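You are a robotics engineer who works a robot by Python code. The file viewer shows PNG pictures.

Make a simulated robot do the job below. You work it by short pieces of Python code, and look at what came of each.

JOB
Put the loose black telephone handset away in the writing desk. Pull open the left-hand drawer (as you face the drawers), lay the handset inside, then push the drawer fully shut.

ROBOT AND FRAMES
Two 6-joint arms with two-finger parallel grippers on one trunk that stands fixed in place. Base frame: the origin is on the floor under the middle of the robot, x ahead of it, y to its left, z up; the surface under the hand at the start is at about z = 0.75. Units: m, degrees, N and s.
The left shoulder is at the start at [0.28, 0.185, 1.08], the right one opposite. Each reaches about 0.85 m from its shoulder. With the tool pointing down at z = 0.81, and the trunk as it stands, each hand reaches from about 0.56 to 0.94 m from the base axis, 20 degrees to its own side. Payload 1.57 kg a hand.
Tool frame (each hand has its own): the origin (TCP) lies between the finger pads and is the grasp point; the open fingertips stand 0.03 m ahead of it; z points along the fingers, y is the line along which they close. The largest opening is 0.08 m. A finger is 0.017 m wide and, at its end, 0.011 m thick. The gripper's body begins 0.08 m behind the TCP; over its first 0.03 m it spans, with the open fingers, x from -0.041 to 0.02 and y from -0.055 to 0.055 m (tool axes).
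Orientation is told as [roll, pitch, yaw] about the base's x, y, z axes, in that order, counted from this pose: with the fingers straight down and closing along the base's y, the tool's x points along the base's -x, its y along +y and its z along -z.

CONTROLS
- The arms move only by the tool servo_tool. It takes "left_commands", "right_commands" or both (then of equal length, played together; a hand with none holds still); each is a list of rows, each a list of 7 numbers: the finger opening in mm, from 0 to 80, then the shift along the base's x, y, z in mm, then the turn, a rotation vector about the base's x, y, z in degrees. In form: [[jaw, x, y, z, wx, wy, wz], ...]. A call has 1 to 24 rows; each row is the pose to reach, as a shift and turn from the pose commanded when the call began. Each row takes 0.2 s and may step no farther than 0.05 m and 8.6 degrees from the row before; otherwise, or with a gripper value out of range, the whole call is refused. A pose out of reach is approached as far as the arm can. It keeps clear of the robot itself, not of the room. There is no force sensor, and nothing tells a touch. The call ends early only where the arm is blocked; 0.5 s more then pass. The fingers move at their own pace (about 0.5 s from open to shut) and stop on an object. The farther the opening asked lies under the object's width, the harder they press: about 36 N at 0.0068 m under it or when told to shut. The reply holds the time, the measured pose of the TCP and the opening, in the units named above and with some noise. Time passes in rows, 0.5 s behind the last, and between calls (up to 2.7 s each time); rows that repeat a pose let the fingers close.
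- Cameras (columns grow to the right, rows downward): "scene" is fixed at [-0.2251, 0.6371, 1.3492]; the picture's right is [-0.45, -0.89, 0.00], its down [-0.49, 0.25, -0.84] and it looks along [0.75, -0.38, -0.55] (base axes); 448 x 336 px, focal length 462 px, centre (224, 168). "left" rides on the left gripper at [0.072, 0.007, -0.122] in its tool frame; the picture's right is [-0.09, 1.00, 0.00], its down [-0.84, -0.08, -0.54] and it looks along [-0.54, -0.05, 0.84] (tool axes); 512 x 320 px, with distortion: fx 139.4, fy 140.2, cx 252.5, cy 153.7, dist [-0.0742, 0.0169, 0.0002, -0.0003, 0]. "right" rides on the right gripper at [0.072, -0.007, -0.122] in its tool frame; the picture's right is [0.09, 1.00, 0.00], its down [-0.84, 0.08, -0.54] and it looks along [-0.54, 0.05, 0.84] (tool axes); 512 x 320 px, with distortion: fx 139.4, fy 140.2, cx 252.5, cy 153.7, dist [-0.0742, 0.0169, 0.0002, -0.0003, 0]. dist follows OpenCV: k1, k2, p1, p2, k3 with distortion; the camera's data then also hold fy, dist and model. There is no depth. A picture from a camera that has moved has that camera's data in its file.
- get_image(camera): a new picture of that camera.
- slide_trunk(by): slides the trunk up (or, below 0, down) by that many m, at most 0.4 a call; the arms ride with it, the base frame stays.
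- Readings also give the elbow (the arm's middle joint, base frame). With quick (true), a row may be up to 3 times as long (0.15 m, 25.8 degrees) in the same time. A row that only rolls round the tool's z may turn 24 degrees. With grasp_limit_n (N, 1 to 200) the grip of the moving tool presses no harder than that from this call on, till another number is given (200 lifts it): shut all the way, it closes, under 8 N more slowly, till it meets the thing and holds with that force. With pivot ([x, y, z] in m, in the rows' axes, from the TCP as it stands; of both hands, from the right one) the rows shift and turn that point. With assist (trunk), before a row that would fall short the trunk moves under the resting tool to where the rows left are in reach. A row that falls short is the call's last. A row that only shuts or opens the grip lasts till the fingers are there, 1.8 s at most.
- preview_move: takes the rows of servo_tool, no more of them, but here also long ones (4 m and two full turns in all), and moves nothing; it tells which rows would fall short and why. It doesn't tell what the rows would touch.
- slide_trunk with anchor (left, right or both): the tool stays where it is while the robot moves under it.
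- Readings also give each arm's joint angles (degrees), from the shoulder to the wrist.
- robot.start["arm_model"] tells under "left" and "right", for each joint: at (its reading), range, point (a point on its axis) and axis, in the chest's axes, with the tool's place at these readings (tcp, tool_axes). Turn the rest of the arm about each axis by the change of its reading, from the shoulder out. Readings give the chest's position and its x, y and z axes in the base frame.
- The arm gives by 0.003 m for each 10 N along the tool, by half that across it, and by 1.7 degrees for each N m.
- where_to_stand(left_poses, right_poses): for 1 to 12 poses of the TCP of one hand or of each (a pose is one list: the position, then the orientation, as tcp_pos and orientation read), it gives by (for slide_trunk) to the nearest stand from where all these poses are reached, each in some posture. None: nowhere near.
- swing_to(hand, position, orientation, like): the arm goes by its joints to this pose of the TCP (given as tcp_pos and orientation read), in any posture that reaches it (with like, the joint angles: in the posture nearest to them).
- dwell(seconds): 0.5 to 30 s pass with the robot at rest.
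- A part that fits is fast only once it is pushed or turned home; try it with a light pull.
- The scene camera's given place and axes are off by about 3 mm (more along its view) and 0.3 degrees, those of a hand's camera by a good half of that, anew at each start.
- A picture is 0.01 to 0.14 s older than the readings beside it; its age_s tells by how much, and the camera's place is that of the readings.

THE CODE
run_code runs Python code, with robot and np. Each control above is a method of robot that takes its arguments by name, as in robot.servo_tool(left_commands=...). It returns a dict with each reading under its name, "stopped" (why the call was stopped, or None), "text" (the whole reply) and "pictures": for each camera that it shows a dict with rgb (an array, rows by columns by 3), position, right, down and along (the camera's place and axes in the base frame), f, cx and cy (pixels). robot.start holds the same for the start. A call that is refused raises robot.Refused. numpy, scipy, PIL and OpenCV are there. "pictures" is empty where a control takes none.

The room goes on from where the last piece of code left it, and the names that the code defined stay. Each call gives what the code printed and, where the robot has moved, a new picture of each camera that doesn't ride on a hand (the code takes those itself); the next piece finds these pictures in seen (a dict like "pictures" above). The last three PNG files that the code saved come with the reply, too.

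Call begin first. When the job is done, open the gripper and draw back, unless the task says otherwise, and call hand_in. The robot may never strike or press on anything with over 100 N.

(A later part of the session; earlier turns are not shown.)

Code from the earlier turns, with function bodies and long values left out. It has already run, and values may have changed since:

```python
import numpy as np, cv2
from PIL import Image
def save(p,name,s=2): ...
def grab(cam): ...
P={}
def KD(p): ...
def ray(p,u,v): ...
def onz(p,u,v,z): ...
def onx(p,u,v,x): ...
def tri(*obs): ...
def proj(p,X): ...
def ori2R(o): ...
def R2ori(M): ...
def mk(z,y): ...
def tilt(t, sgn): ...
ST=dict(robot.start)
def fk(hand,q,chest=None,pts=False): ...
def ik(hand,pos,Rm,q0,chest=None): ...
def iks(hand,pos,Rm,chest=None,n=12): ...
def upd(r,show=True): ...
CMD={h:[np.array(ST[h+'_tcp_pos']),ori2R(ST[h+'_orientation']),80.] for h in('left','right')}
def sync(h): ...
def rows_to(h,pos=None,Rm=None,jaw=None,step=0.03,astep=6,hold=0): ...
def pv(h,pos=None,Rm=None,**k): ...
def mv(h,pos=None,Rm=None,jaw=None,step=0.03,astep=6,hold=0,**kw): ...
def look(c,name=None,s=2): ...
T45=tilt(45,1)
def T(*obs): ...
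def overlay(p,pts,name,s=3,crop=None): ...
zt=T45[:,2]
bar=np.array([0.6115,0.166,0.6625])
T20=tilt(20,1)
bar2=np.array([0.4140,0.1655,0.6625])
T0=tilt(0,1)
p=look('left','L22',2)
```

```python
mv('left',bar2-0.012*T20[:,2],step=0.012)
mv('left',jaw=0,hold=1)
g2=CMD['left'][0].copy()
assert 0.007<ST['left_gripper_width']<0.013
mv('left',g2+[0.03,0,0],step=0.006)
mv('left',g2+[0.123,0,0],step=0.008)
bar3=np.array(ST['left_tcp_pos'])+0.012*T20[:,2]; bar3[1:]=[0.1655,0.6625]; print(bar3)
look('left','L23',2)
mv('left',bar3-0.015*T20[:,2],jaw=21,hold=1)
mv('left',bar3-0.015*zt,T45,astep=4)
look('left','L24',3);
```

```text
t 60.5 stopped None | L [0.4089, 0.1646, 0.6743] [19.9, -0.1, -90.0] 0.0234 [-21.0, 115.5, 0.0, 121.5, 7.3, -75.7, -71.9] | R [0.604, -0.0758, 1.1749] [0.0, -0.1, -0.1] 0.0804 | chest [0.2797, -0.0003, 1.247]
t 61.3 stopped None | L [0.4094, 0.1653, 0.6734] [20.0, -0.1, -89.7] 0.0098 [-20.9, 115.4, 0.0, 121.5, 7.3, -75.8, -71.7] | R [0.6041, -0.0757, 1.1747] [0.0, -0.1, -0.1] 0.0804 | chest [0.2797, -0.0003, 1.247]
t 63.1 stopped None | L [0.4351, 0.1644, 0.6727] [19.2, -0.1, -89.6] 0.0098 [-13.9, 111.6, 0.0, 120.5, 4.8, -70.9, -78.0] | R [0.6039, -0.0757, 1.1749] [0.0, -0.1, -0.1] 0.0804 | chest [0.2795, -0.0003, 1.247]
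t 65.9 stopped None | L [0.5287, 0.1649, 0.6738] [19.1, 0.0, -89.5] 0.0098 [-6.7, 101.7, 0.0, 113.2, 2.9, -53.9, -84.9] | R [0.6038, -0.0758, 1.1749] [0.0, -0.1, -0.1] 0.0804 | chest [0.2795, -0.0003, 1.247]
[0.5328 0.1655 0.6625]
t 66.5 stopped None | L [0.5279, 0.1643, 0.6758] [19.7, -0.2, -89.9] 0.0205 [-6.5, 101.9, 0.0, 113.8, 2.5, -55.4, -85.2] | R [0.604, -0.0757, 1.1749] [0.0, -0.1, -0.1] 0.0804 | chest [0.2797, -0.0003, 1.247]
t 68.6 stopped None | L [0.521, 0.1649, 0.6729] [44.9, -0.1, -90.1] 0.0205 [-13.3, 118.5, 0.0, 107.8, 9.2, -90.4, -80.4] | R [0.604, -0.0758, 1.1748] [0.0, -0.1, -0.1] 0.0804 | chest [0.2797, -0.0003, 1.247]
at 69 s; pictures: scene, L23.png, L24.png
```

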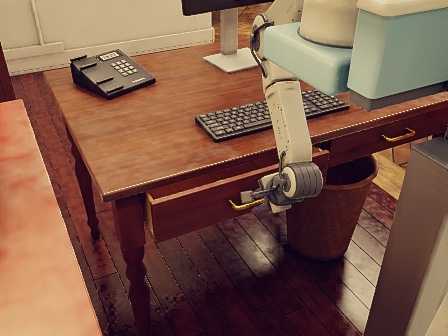

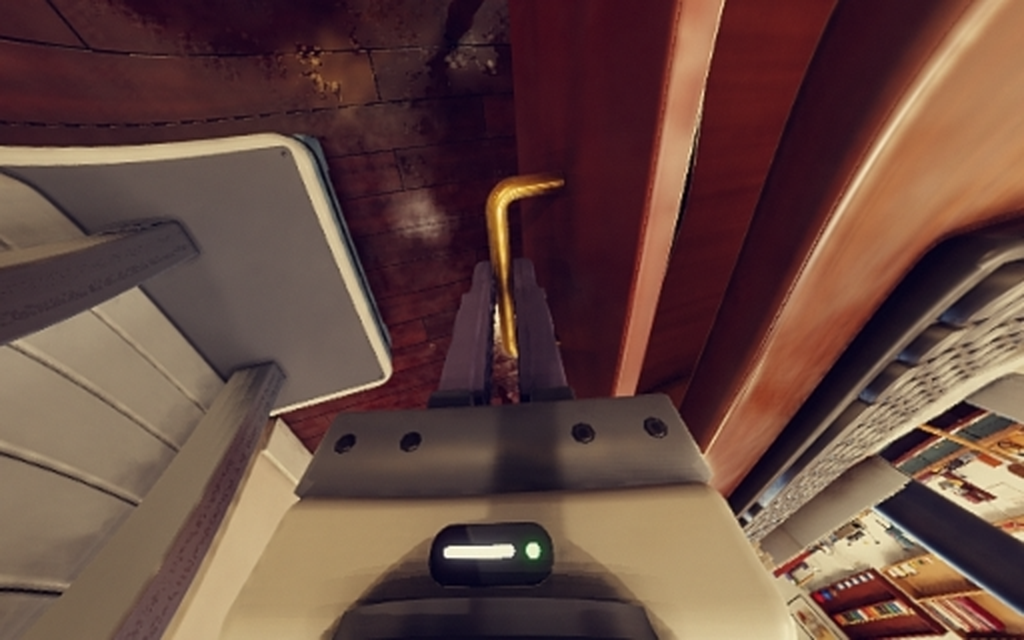

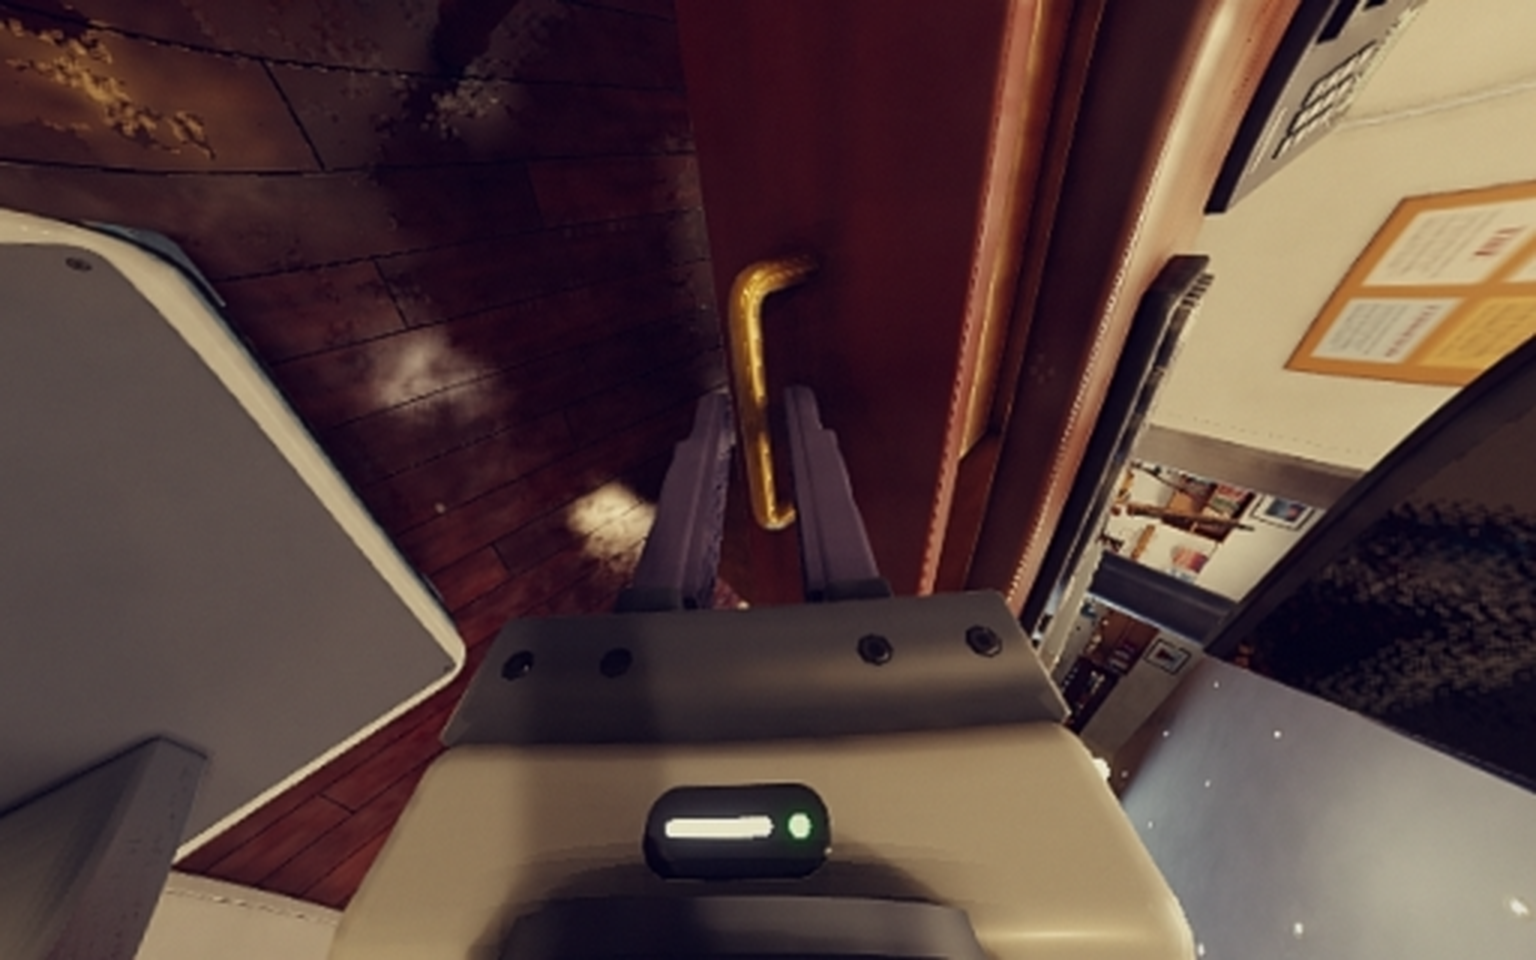

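```python
mv('left',jaw=0,hold=1)
g3=CMD['left'][0].copy()
assert 0.007<ST['left_gripper_width']<0.013
mv('left',[0.592,g3[1],g3[2]],step=0.007)
for x in [0.598,0.602,0.605,0.608,0.611]:
    mv('left',[x,g3[1],g3[2]],step=0.003,hold=1)
    e=x-ST['left_tcp_pos'][0];print(x,round(e,4))
    if e>0.0065: break
look('left','L25',3);
```

```text
t 69.3 stopped None | L [0.5211, 0.165, 0.673] [45.0, -0.4, -90.0] 0.0098 [-13.1, 118.6, 0.0, 107.8, 9.0, -90.6, -80.3] | R [0.6041, -0.0757, 1.1749] [0.0, -0.1, -0.1] 0.0804 | chest [0.2798, -0.0003, 1.2469]
t 71.7 stopped None | L [0.588, 0.1646, 0.6725] [44.6, -0.4, -89.9] 0.0098 [-7.4, 112.0, 0.0, 103.4, 5.0, -79.8, -85.3] | R [0.6038, -0.0757, 1.1749] [0.0, -0.1, -0.1] 0.0804 | chest [0.2795, -0.0002, 1.247]
t 72.9 stopped None | L [0.594, 0.1641, 0.6722] [44.6, -0.4, -89.9] 0.0098 [-7.0, 111.5, 0.0, 102.8, 4.8, -78.8, -85.6] | R [0.6038, -0.0758, 1.1749] [0.0, -0.1, -0.1] 0.0804 | chest [0.2795, -0.0004, 1.247]
0.598 0.004
t 73.6 stopped None | L [0.5981, 0.1642, 0.6722] [44.6, -0.4, -89.9] 0.0098 [-6.9, 111.2, 0.0, 102.5, 4.7, -78.2, -85.7] | R [0.6038, -0.0757, 1.1749] [0.0, -0.1, -0.1] 0.0804 | chest [0.2795, -0.0003, 1.247]
0.602 0.0039
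t 74.2 stopped None | L [0.6011, 0.1644, 0.673] [44.6, -0.4, -90.0] 0.0098 [-6.7, 111.0, 0.0, 102.2, 4.5, -77.6, -85.9] | R [0.6038, -0.0759, 1.175] [0.0, -0.1, -0.1] 0.0804 | chest [0.2795, -0.0004, 1.247]
0.605 0.0039
t 74.9 stopped None | L [0.6012, 0.1644, 0.6731] [44.6, -0.4, -90.0] 0.0098 [-6.7, 110.9, 0.0, 102.2, 4.5, -77.4, -85.9] | R [0.6036, -0.0757, 1.1751] [0.0, -0.1, -0.1] 0.0804 | chest [0.2792, -0.0003, 1.2471]
!!! err 0.006888399203202316 time: 74.9
left_tcp_pos: [0.6012, 0.1644, 0.6731]
left_orientation: [44.6, -0.4, -90.0]
left_gripper_width: 0.0098
left_joint angles: [-6.7, 110.9, 0.0, 102.2, 4.5, -77.4, -85.9]
left_elbow: [0.5731, 0.1483, 1.0987]
right_tcp_pos: [0.6036, -0.0757, 1.1751]
right_orientation: [0.0, -0.1, -0.1]
right_gripper_width: 0.0804
right_joint angles: [-18.5, 11.0, 0.0, 119.6, 0.0, 49.4, 18.5]
right_elbow: [0.3712, -0.1539, 1.5612]
left joints allow a turn about the tool's z of: [80.0, -250.0]
trunk travel left (down, up): [-0.845, 0.145]
chest position: [0.2792, -0.0003, 1.2471]
chest axes: [[1.0, 0.0001, 0.0003], [-0.0001, 1.0, 0.0], [-0.0003, 0.0, 1.0]]
0.608 0.0068
at 75 s; pictures: scene, L25.png
```

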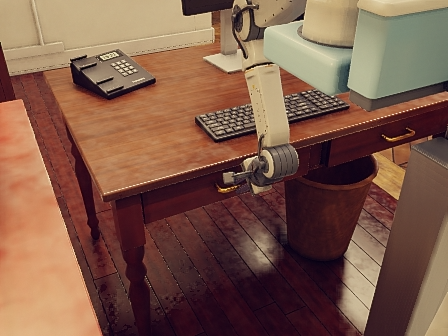

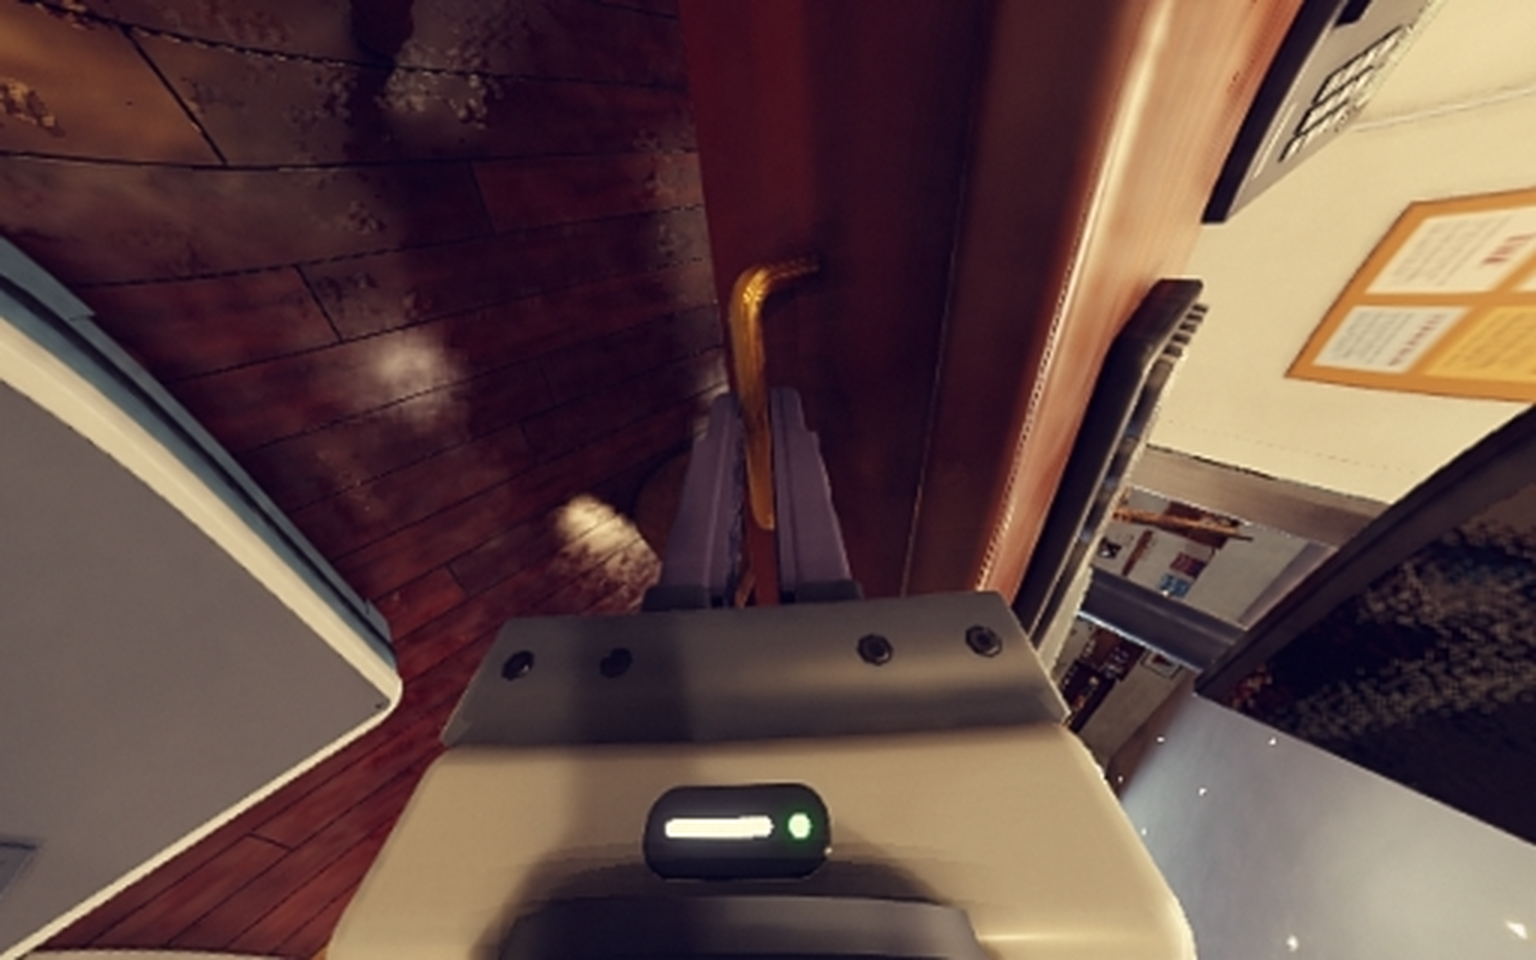

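```python
mv('left',[0.602,g3[1],g3[2]],step=0.003)
mv('left',jaw=23,hold=2)
mv('left',bar-0.05*zt,T45,step=0.012)
mv('left',[0.54,0.168,0.735],T45,jaw=28,step=0.02)
mv('left',[0.52,0.30,0.78],T45,jaw=80)
look('left','L26',3)
pv('left',[0.48,0.38,0.95],T0)
mv('left',[0.48,0.38,0.95],T0)
upd(robot.dwell(seconds=2))
p=look('scene','S8')
a=P['S1']['rgb'][170:240,120:340];b=p['rgb'][170:240,120:340]
Image.fromarray(np.vstack([a,b])).resize((220*6,140*6),Image.LANCZOS).save('cmp.png')
```

```text
t 75.8 stopped None | L [0.6011, 0.1644, 0.673] [44.6, -0.4, -90.0] 0.0098 [-6.8, 111.0, 0.0, 102.2, 4.7, -77.7, -85.8] | R [0.604, -0.0758, 1.1748] [0.0, -0.1, -0.1] 0.0804 | chest [0.2797, -0.0003, 1.2469]
t 76.7 stopped None | L [0.6025, 0.1633, 0.6726] [44.9, 0.0, -89.8] 0.0227 [-7.5, 111.1, 0.0, 102.0, 5.5, -77.8, -85.8] | R [0.604, -0.0757, 1.1749] [0.0, -0.1, -0.1] 0.0804 | chest [0.2797, -0.0003, 1.247]
t 77.8 stopped None | L [0.5758, 0.1651, 0.6982] [44.9, 0.0, -89.8] 0.0227 [-8.3, 109.5, 0.0, 110.3, 6.0, -84.3, -84.6] | R [0.604, -0.0757, 1.1748] [0.0, -0.1, -0.1] 0.0804 | chest [0.2797, -0.0003, 1.247]
t 78.8 stopped None | L [0.5382, 0.1659, 0.7357] [44.8, 0.0, -89.9] 0.0277 [-10.3, 108.1, 0.0, 121.4, 7.3, -93.9, -82.1] | R [0.604, -0.0758, 1.1748] [0.0, -0.1, -0.1] 0.0804 | chest [0.2797, -0.0003, 1.247]
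t 80.2 stopped None | L [0.5193, 0.2991, 0.7798] [44.9, 0.2, -90.1] 0.0795 [54.8, 97.4, 0.0, 127.9, -36.1, -77.9, -126.7] | R [0.6041, -0.0757, 1.1748] [0.0, -0.1, -0.1] 0.0804 | chest [0.2798, -0.0004, 1.2469]
every row is in reach
t 82.2 stopped None | L [0.4805, 0.3788, 0.9497] [0.2, -0.3, -90.1] 0.0795 [44.2, 42.3, 0.0, 138.6, -13.8, -1.0, -120.5] | R [0.604, -0.0757, 1.1748] [0.0, -0.1, -0.1] 0.0804 | chest [0.2797, -0.0002, 1.247]
t 84.2 stopped None | L [0.4805, 0.3793, 0.9495] [0.2, -0.2, -90.1] 0.0795 [44.3, 42.3, 0.0, 138.6, -13.8, -1.0, -120.6] | R [0.604, -0.0757, 1.1748] [0.0, -0.1, -0.1] 0.0804 | chest [0.2797, -0.0002, 1.247]
at 84 s; pictures: scene, L26.png, S8.png, cmp.png
```

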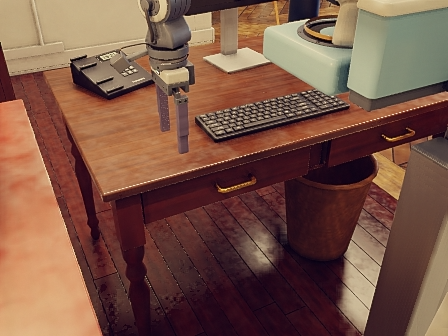

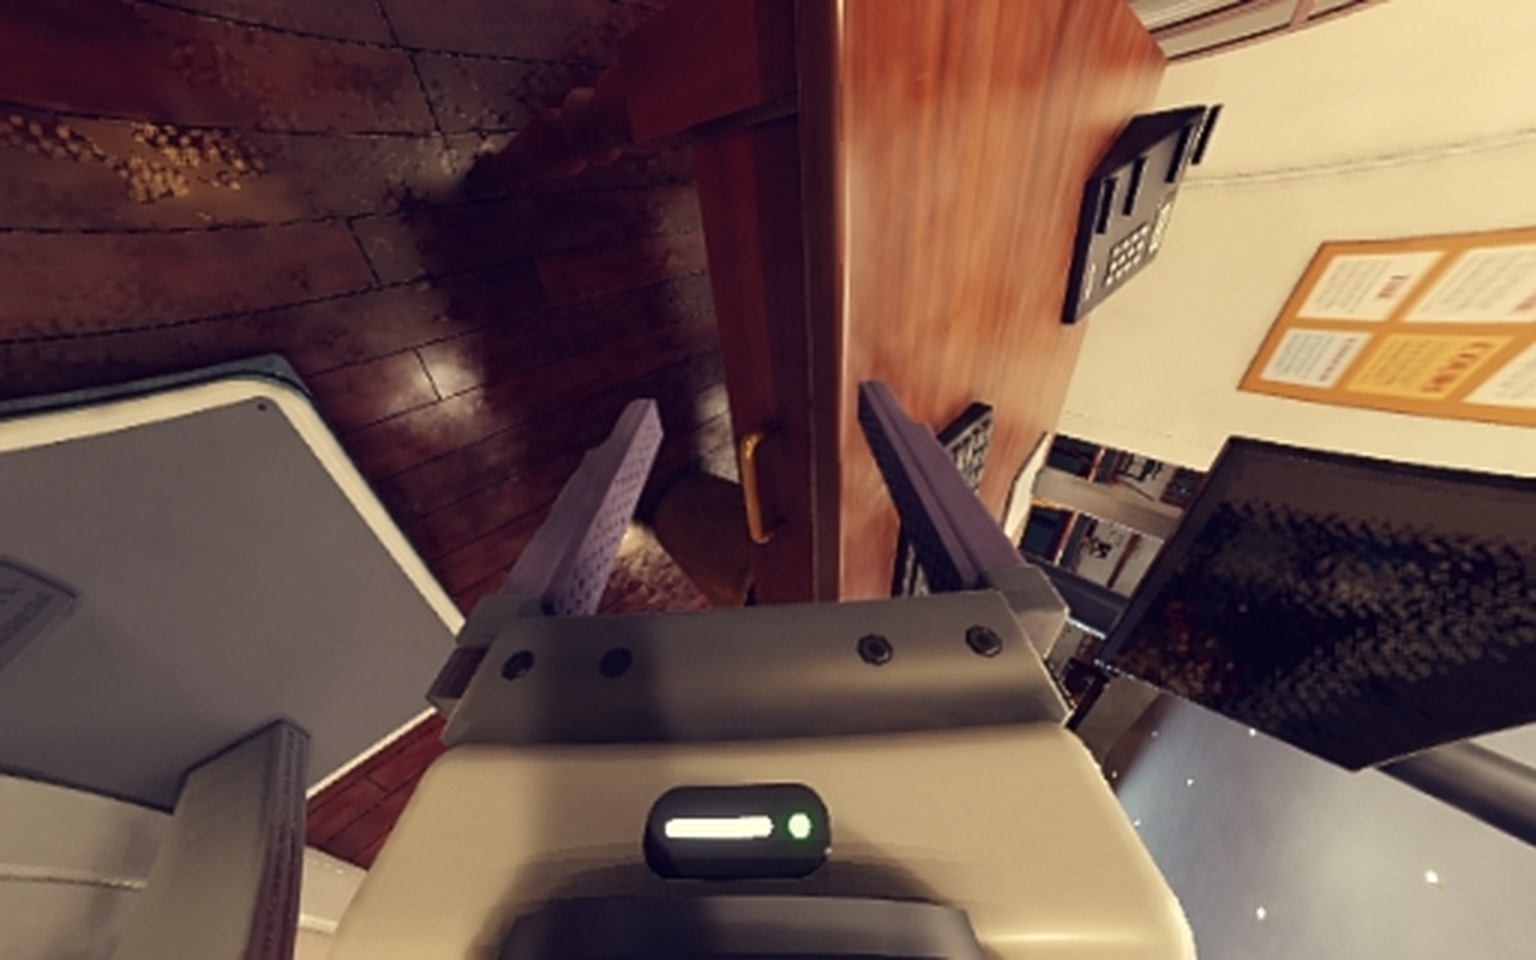

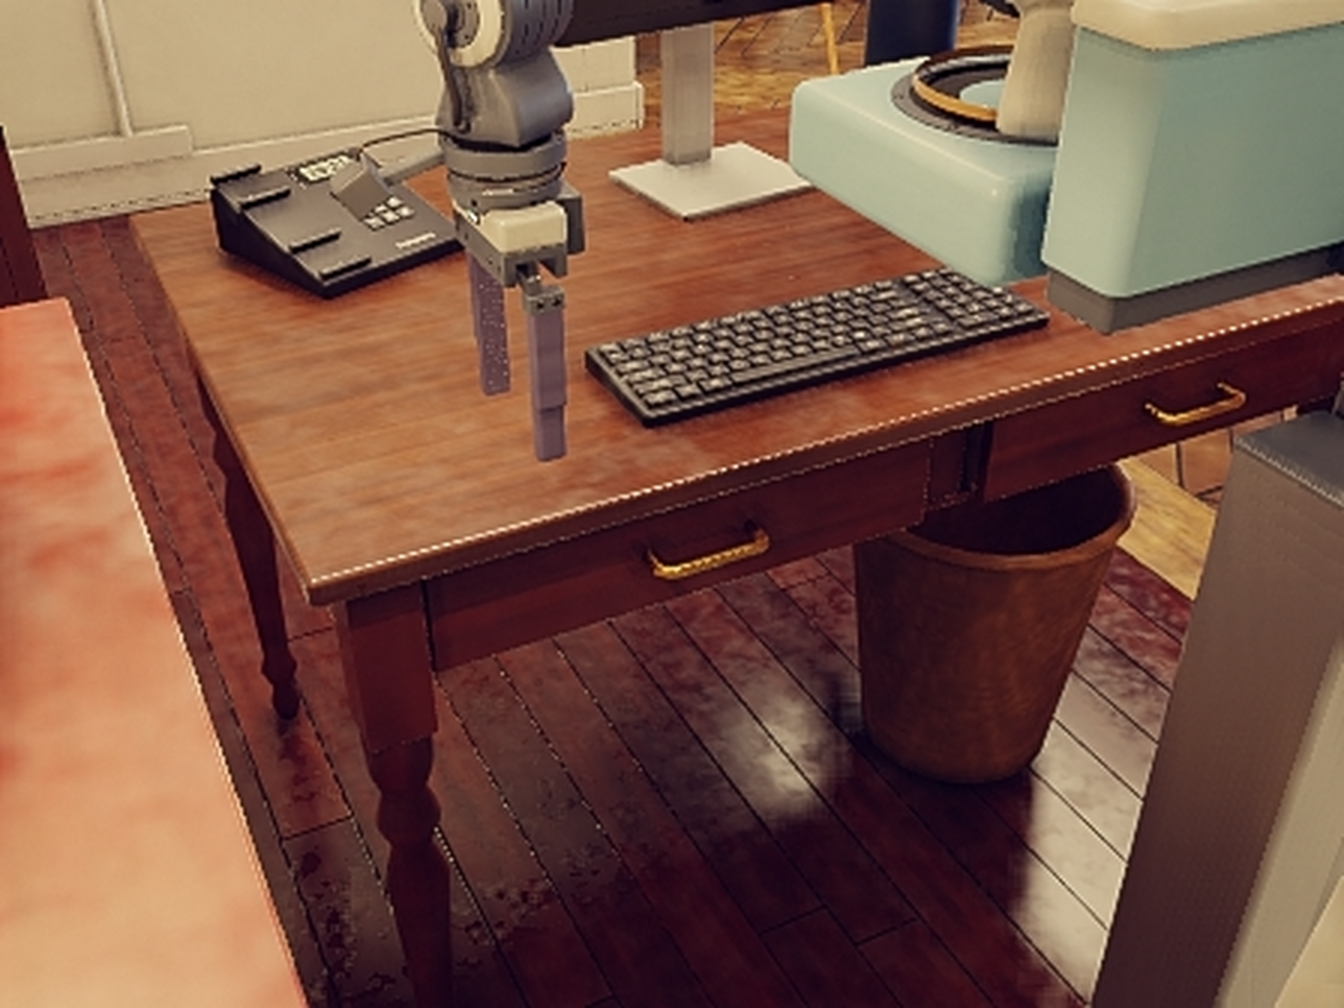

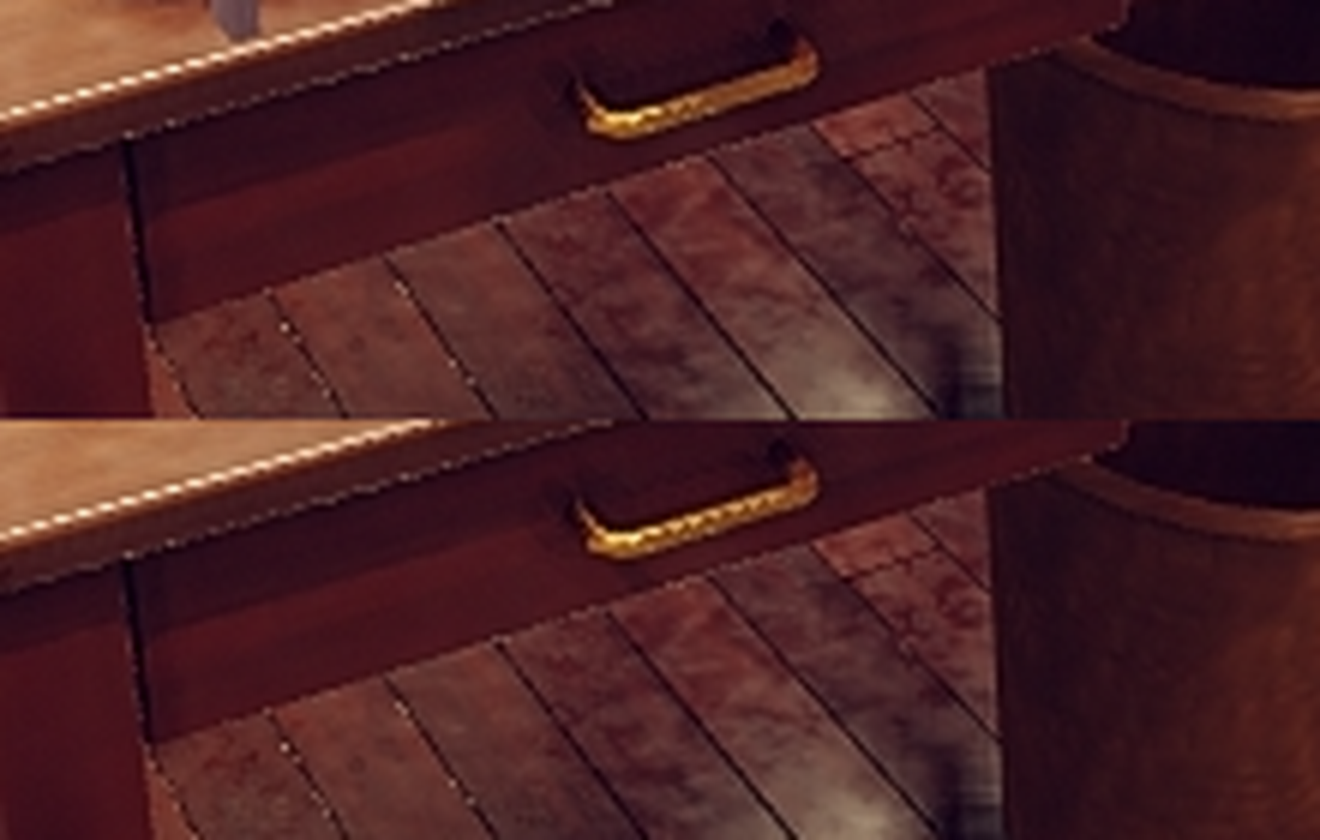

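Request:
hand_in()

```text
Handed in.
```

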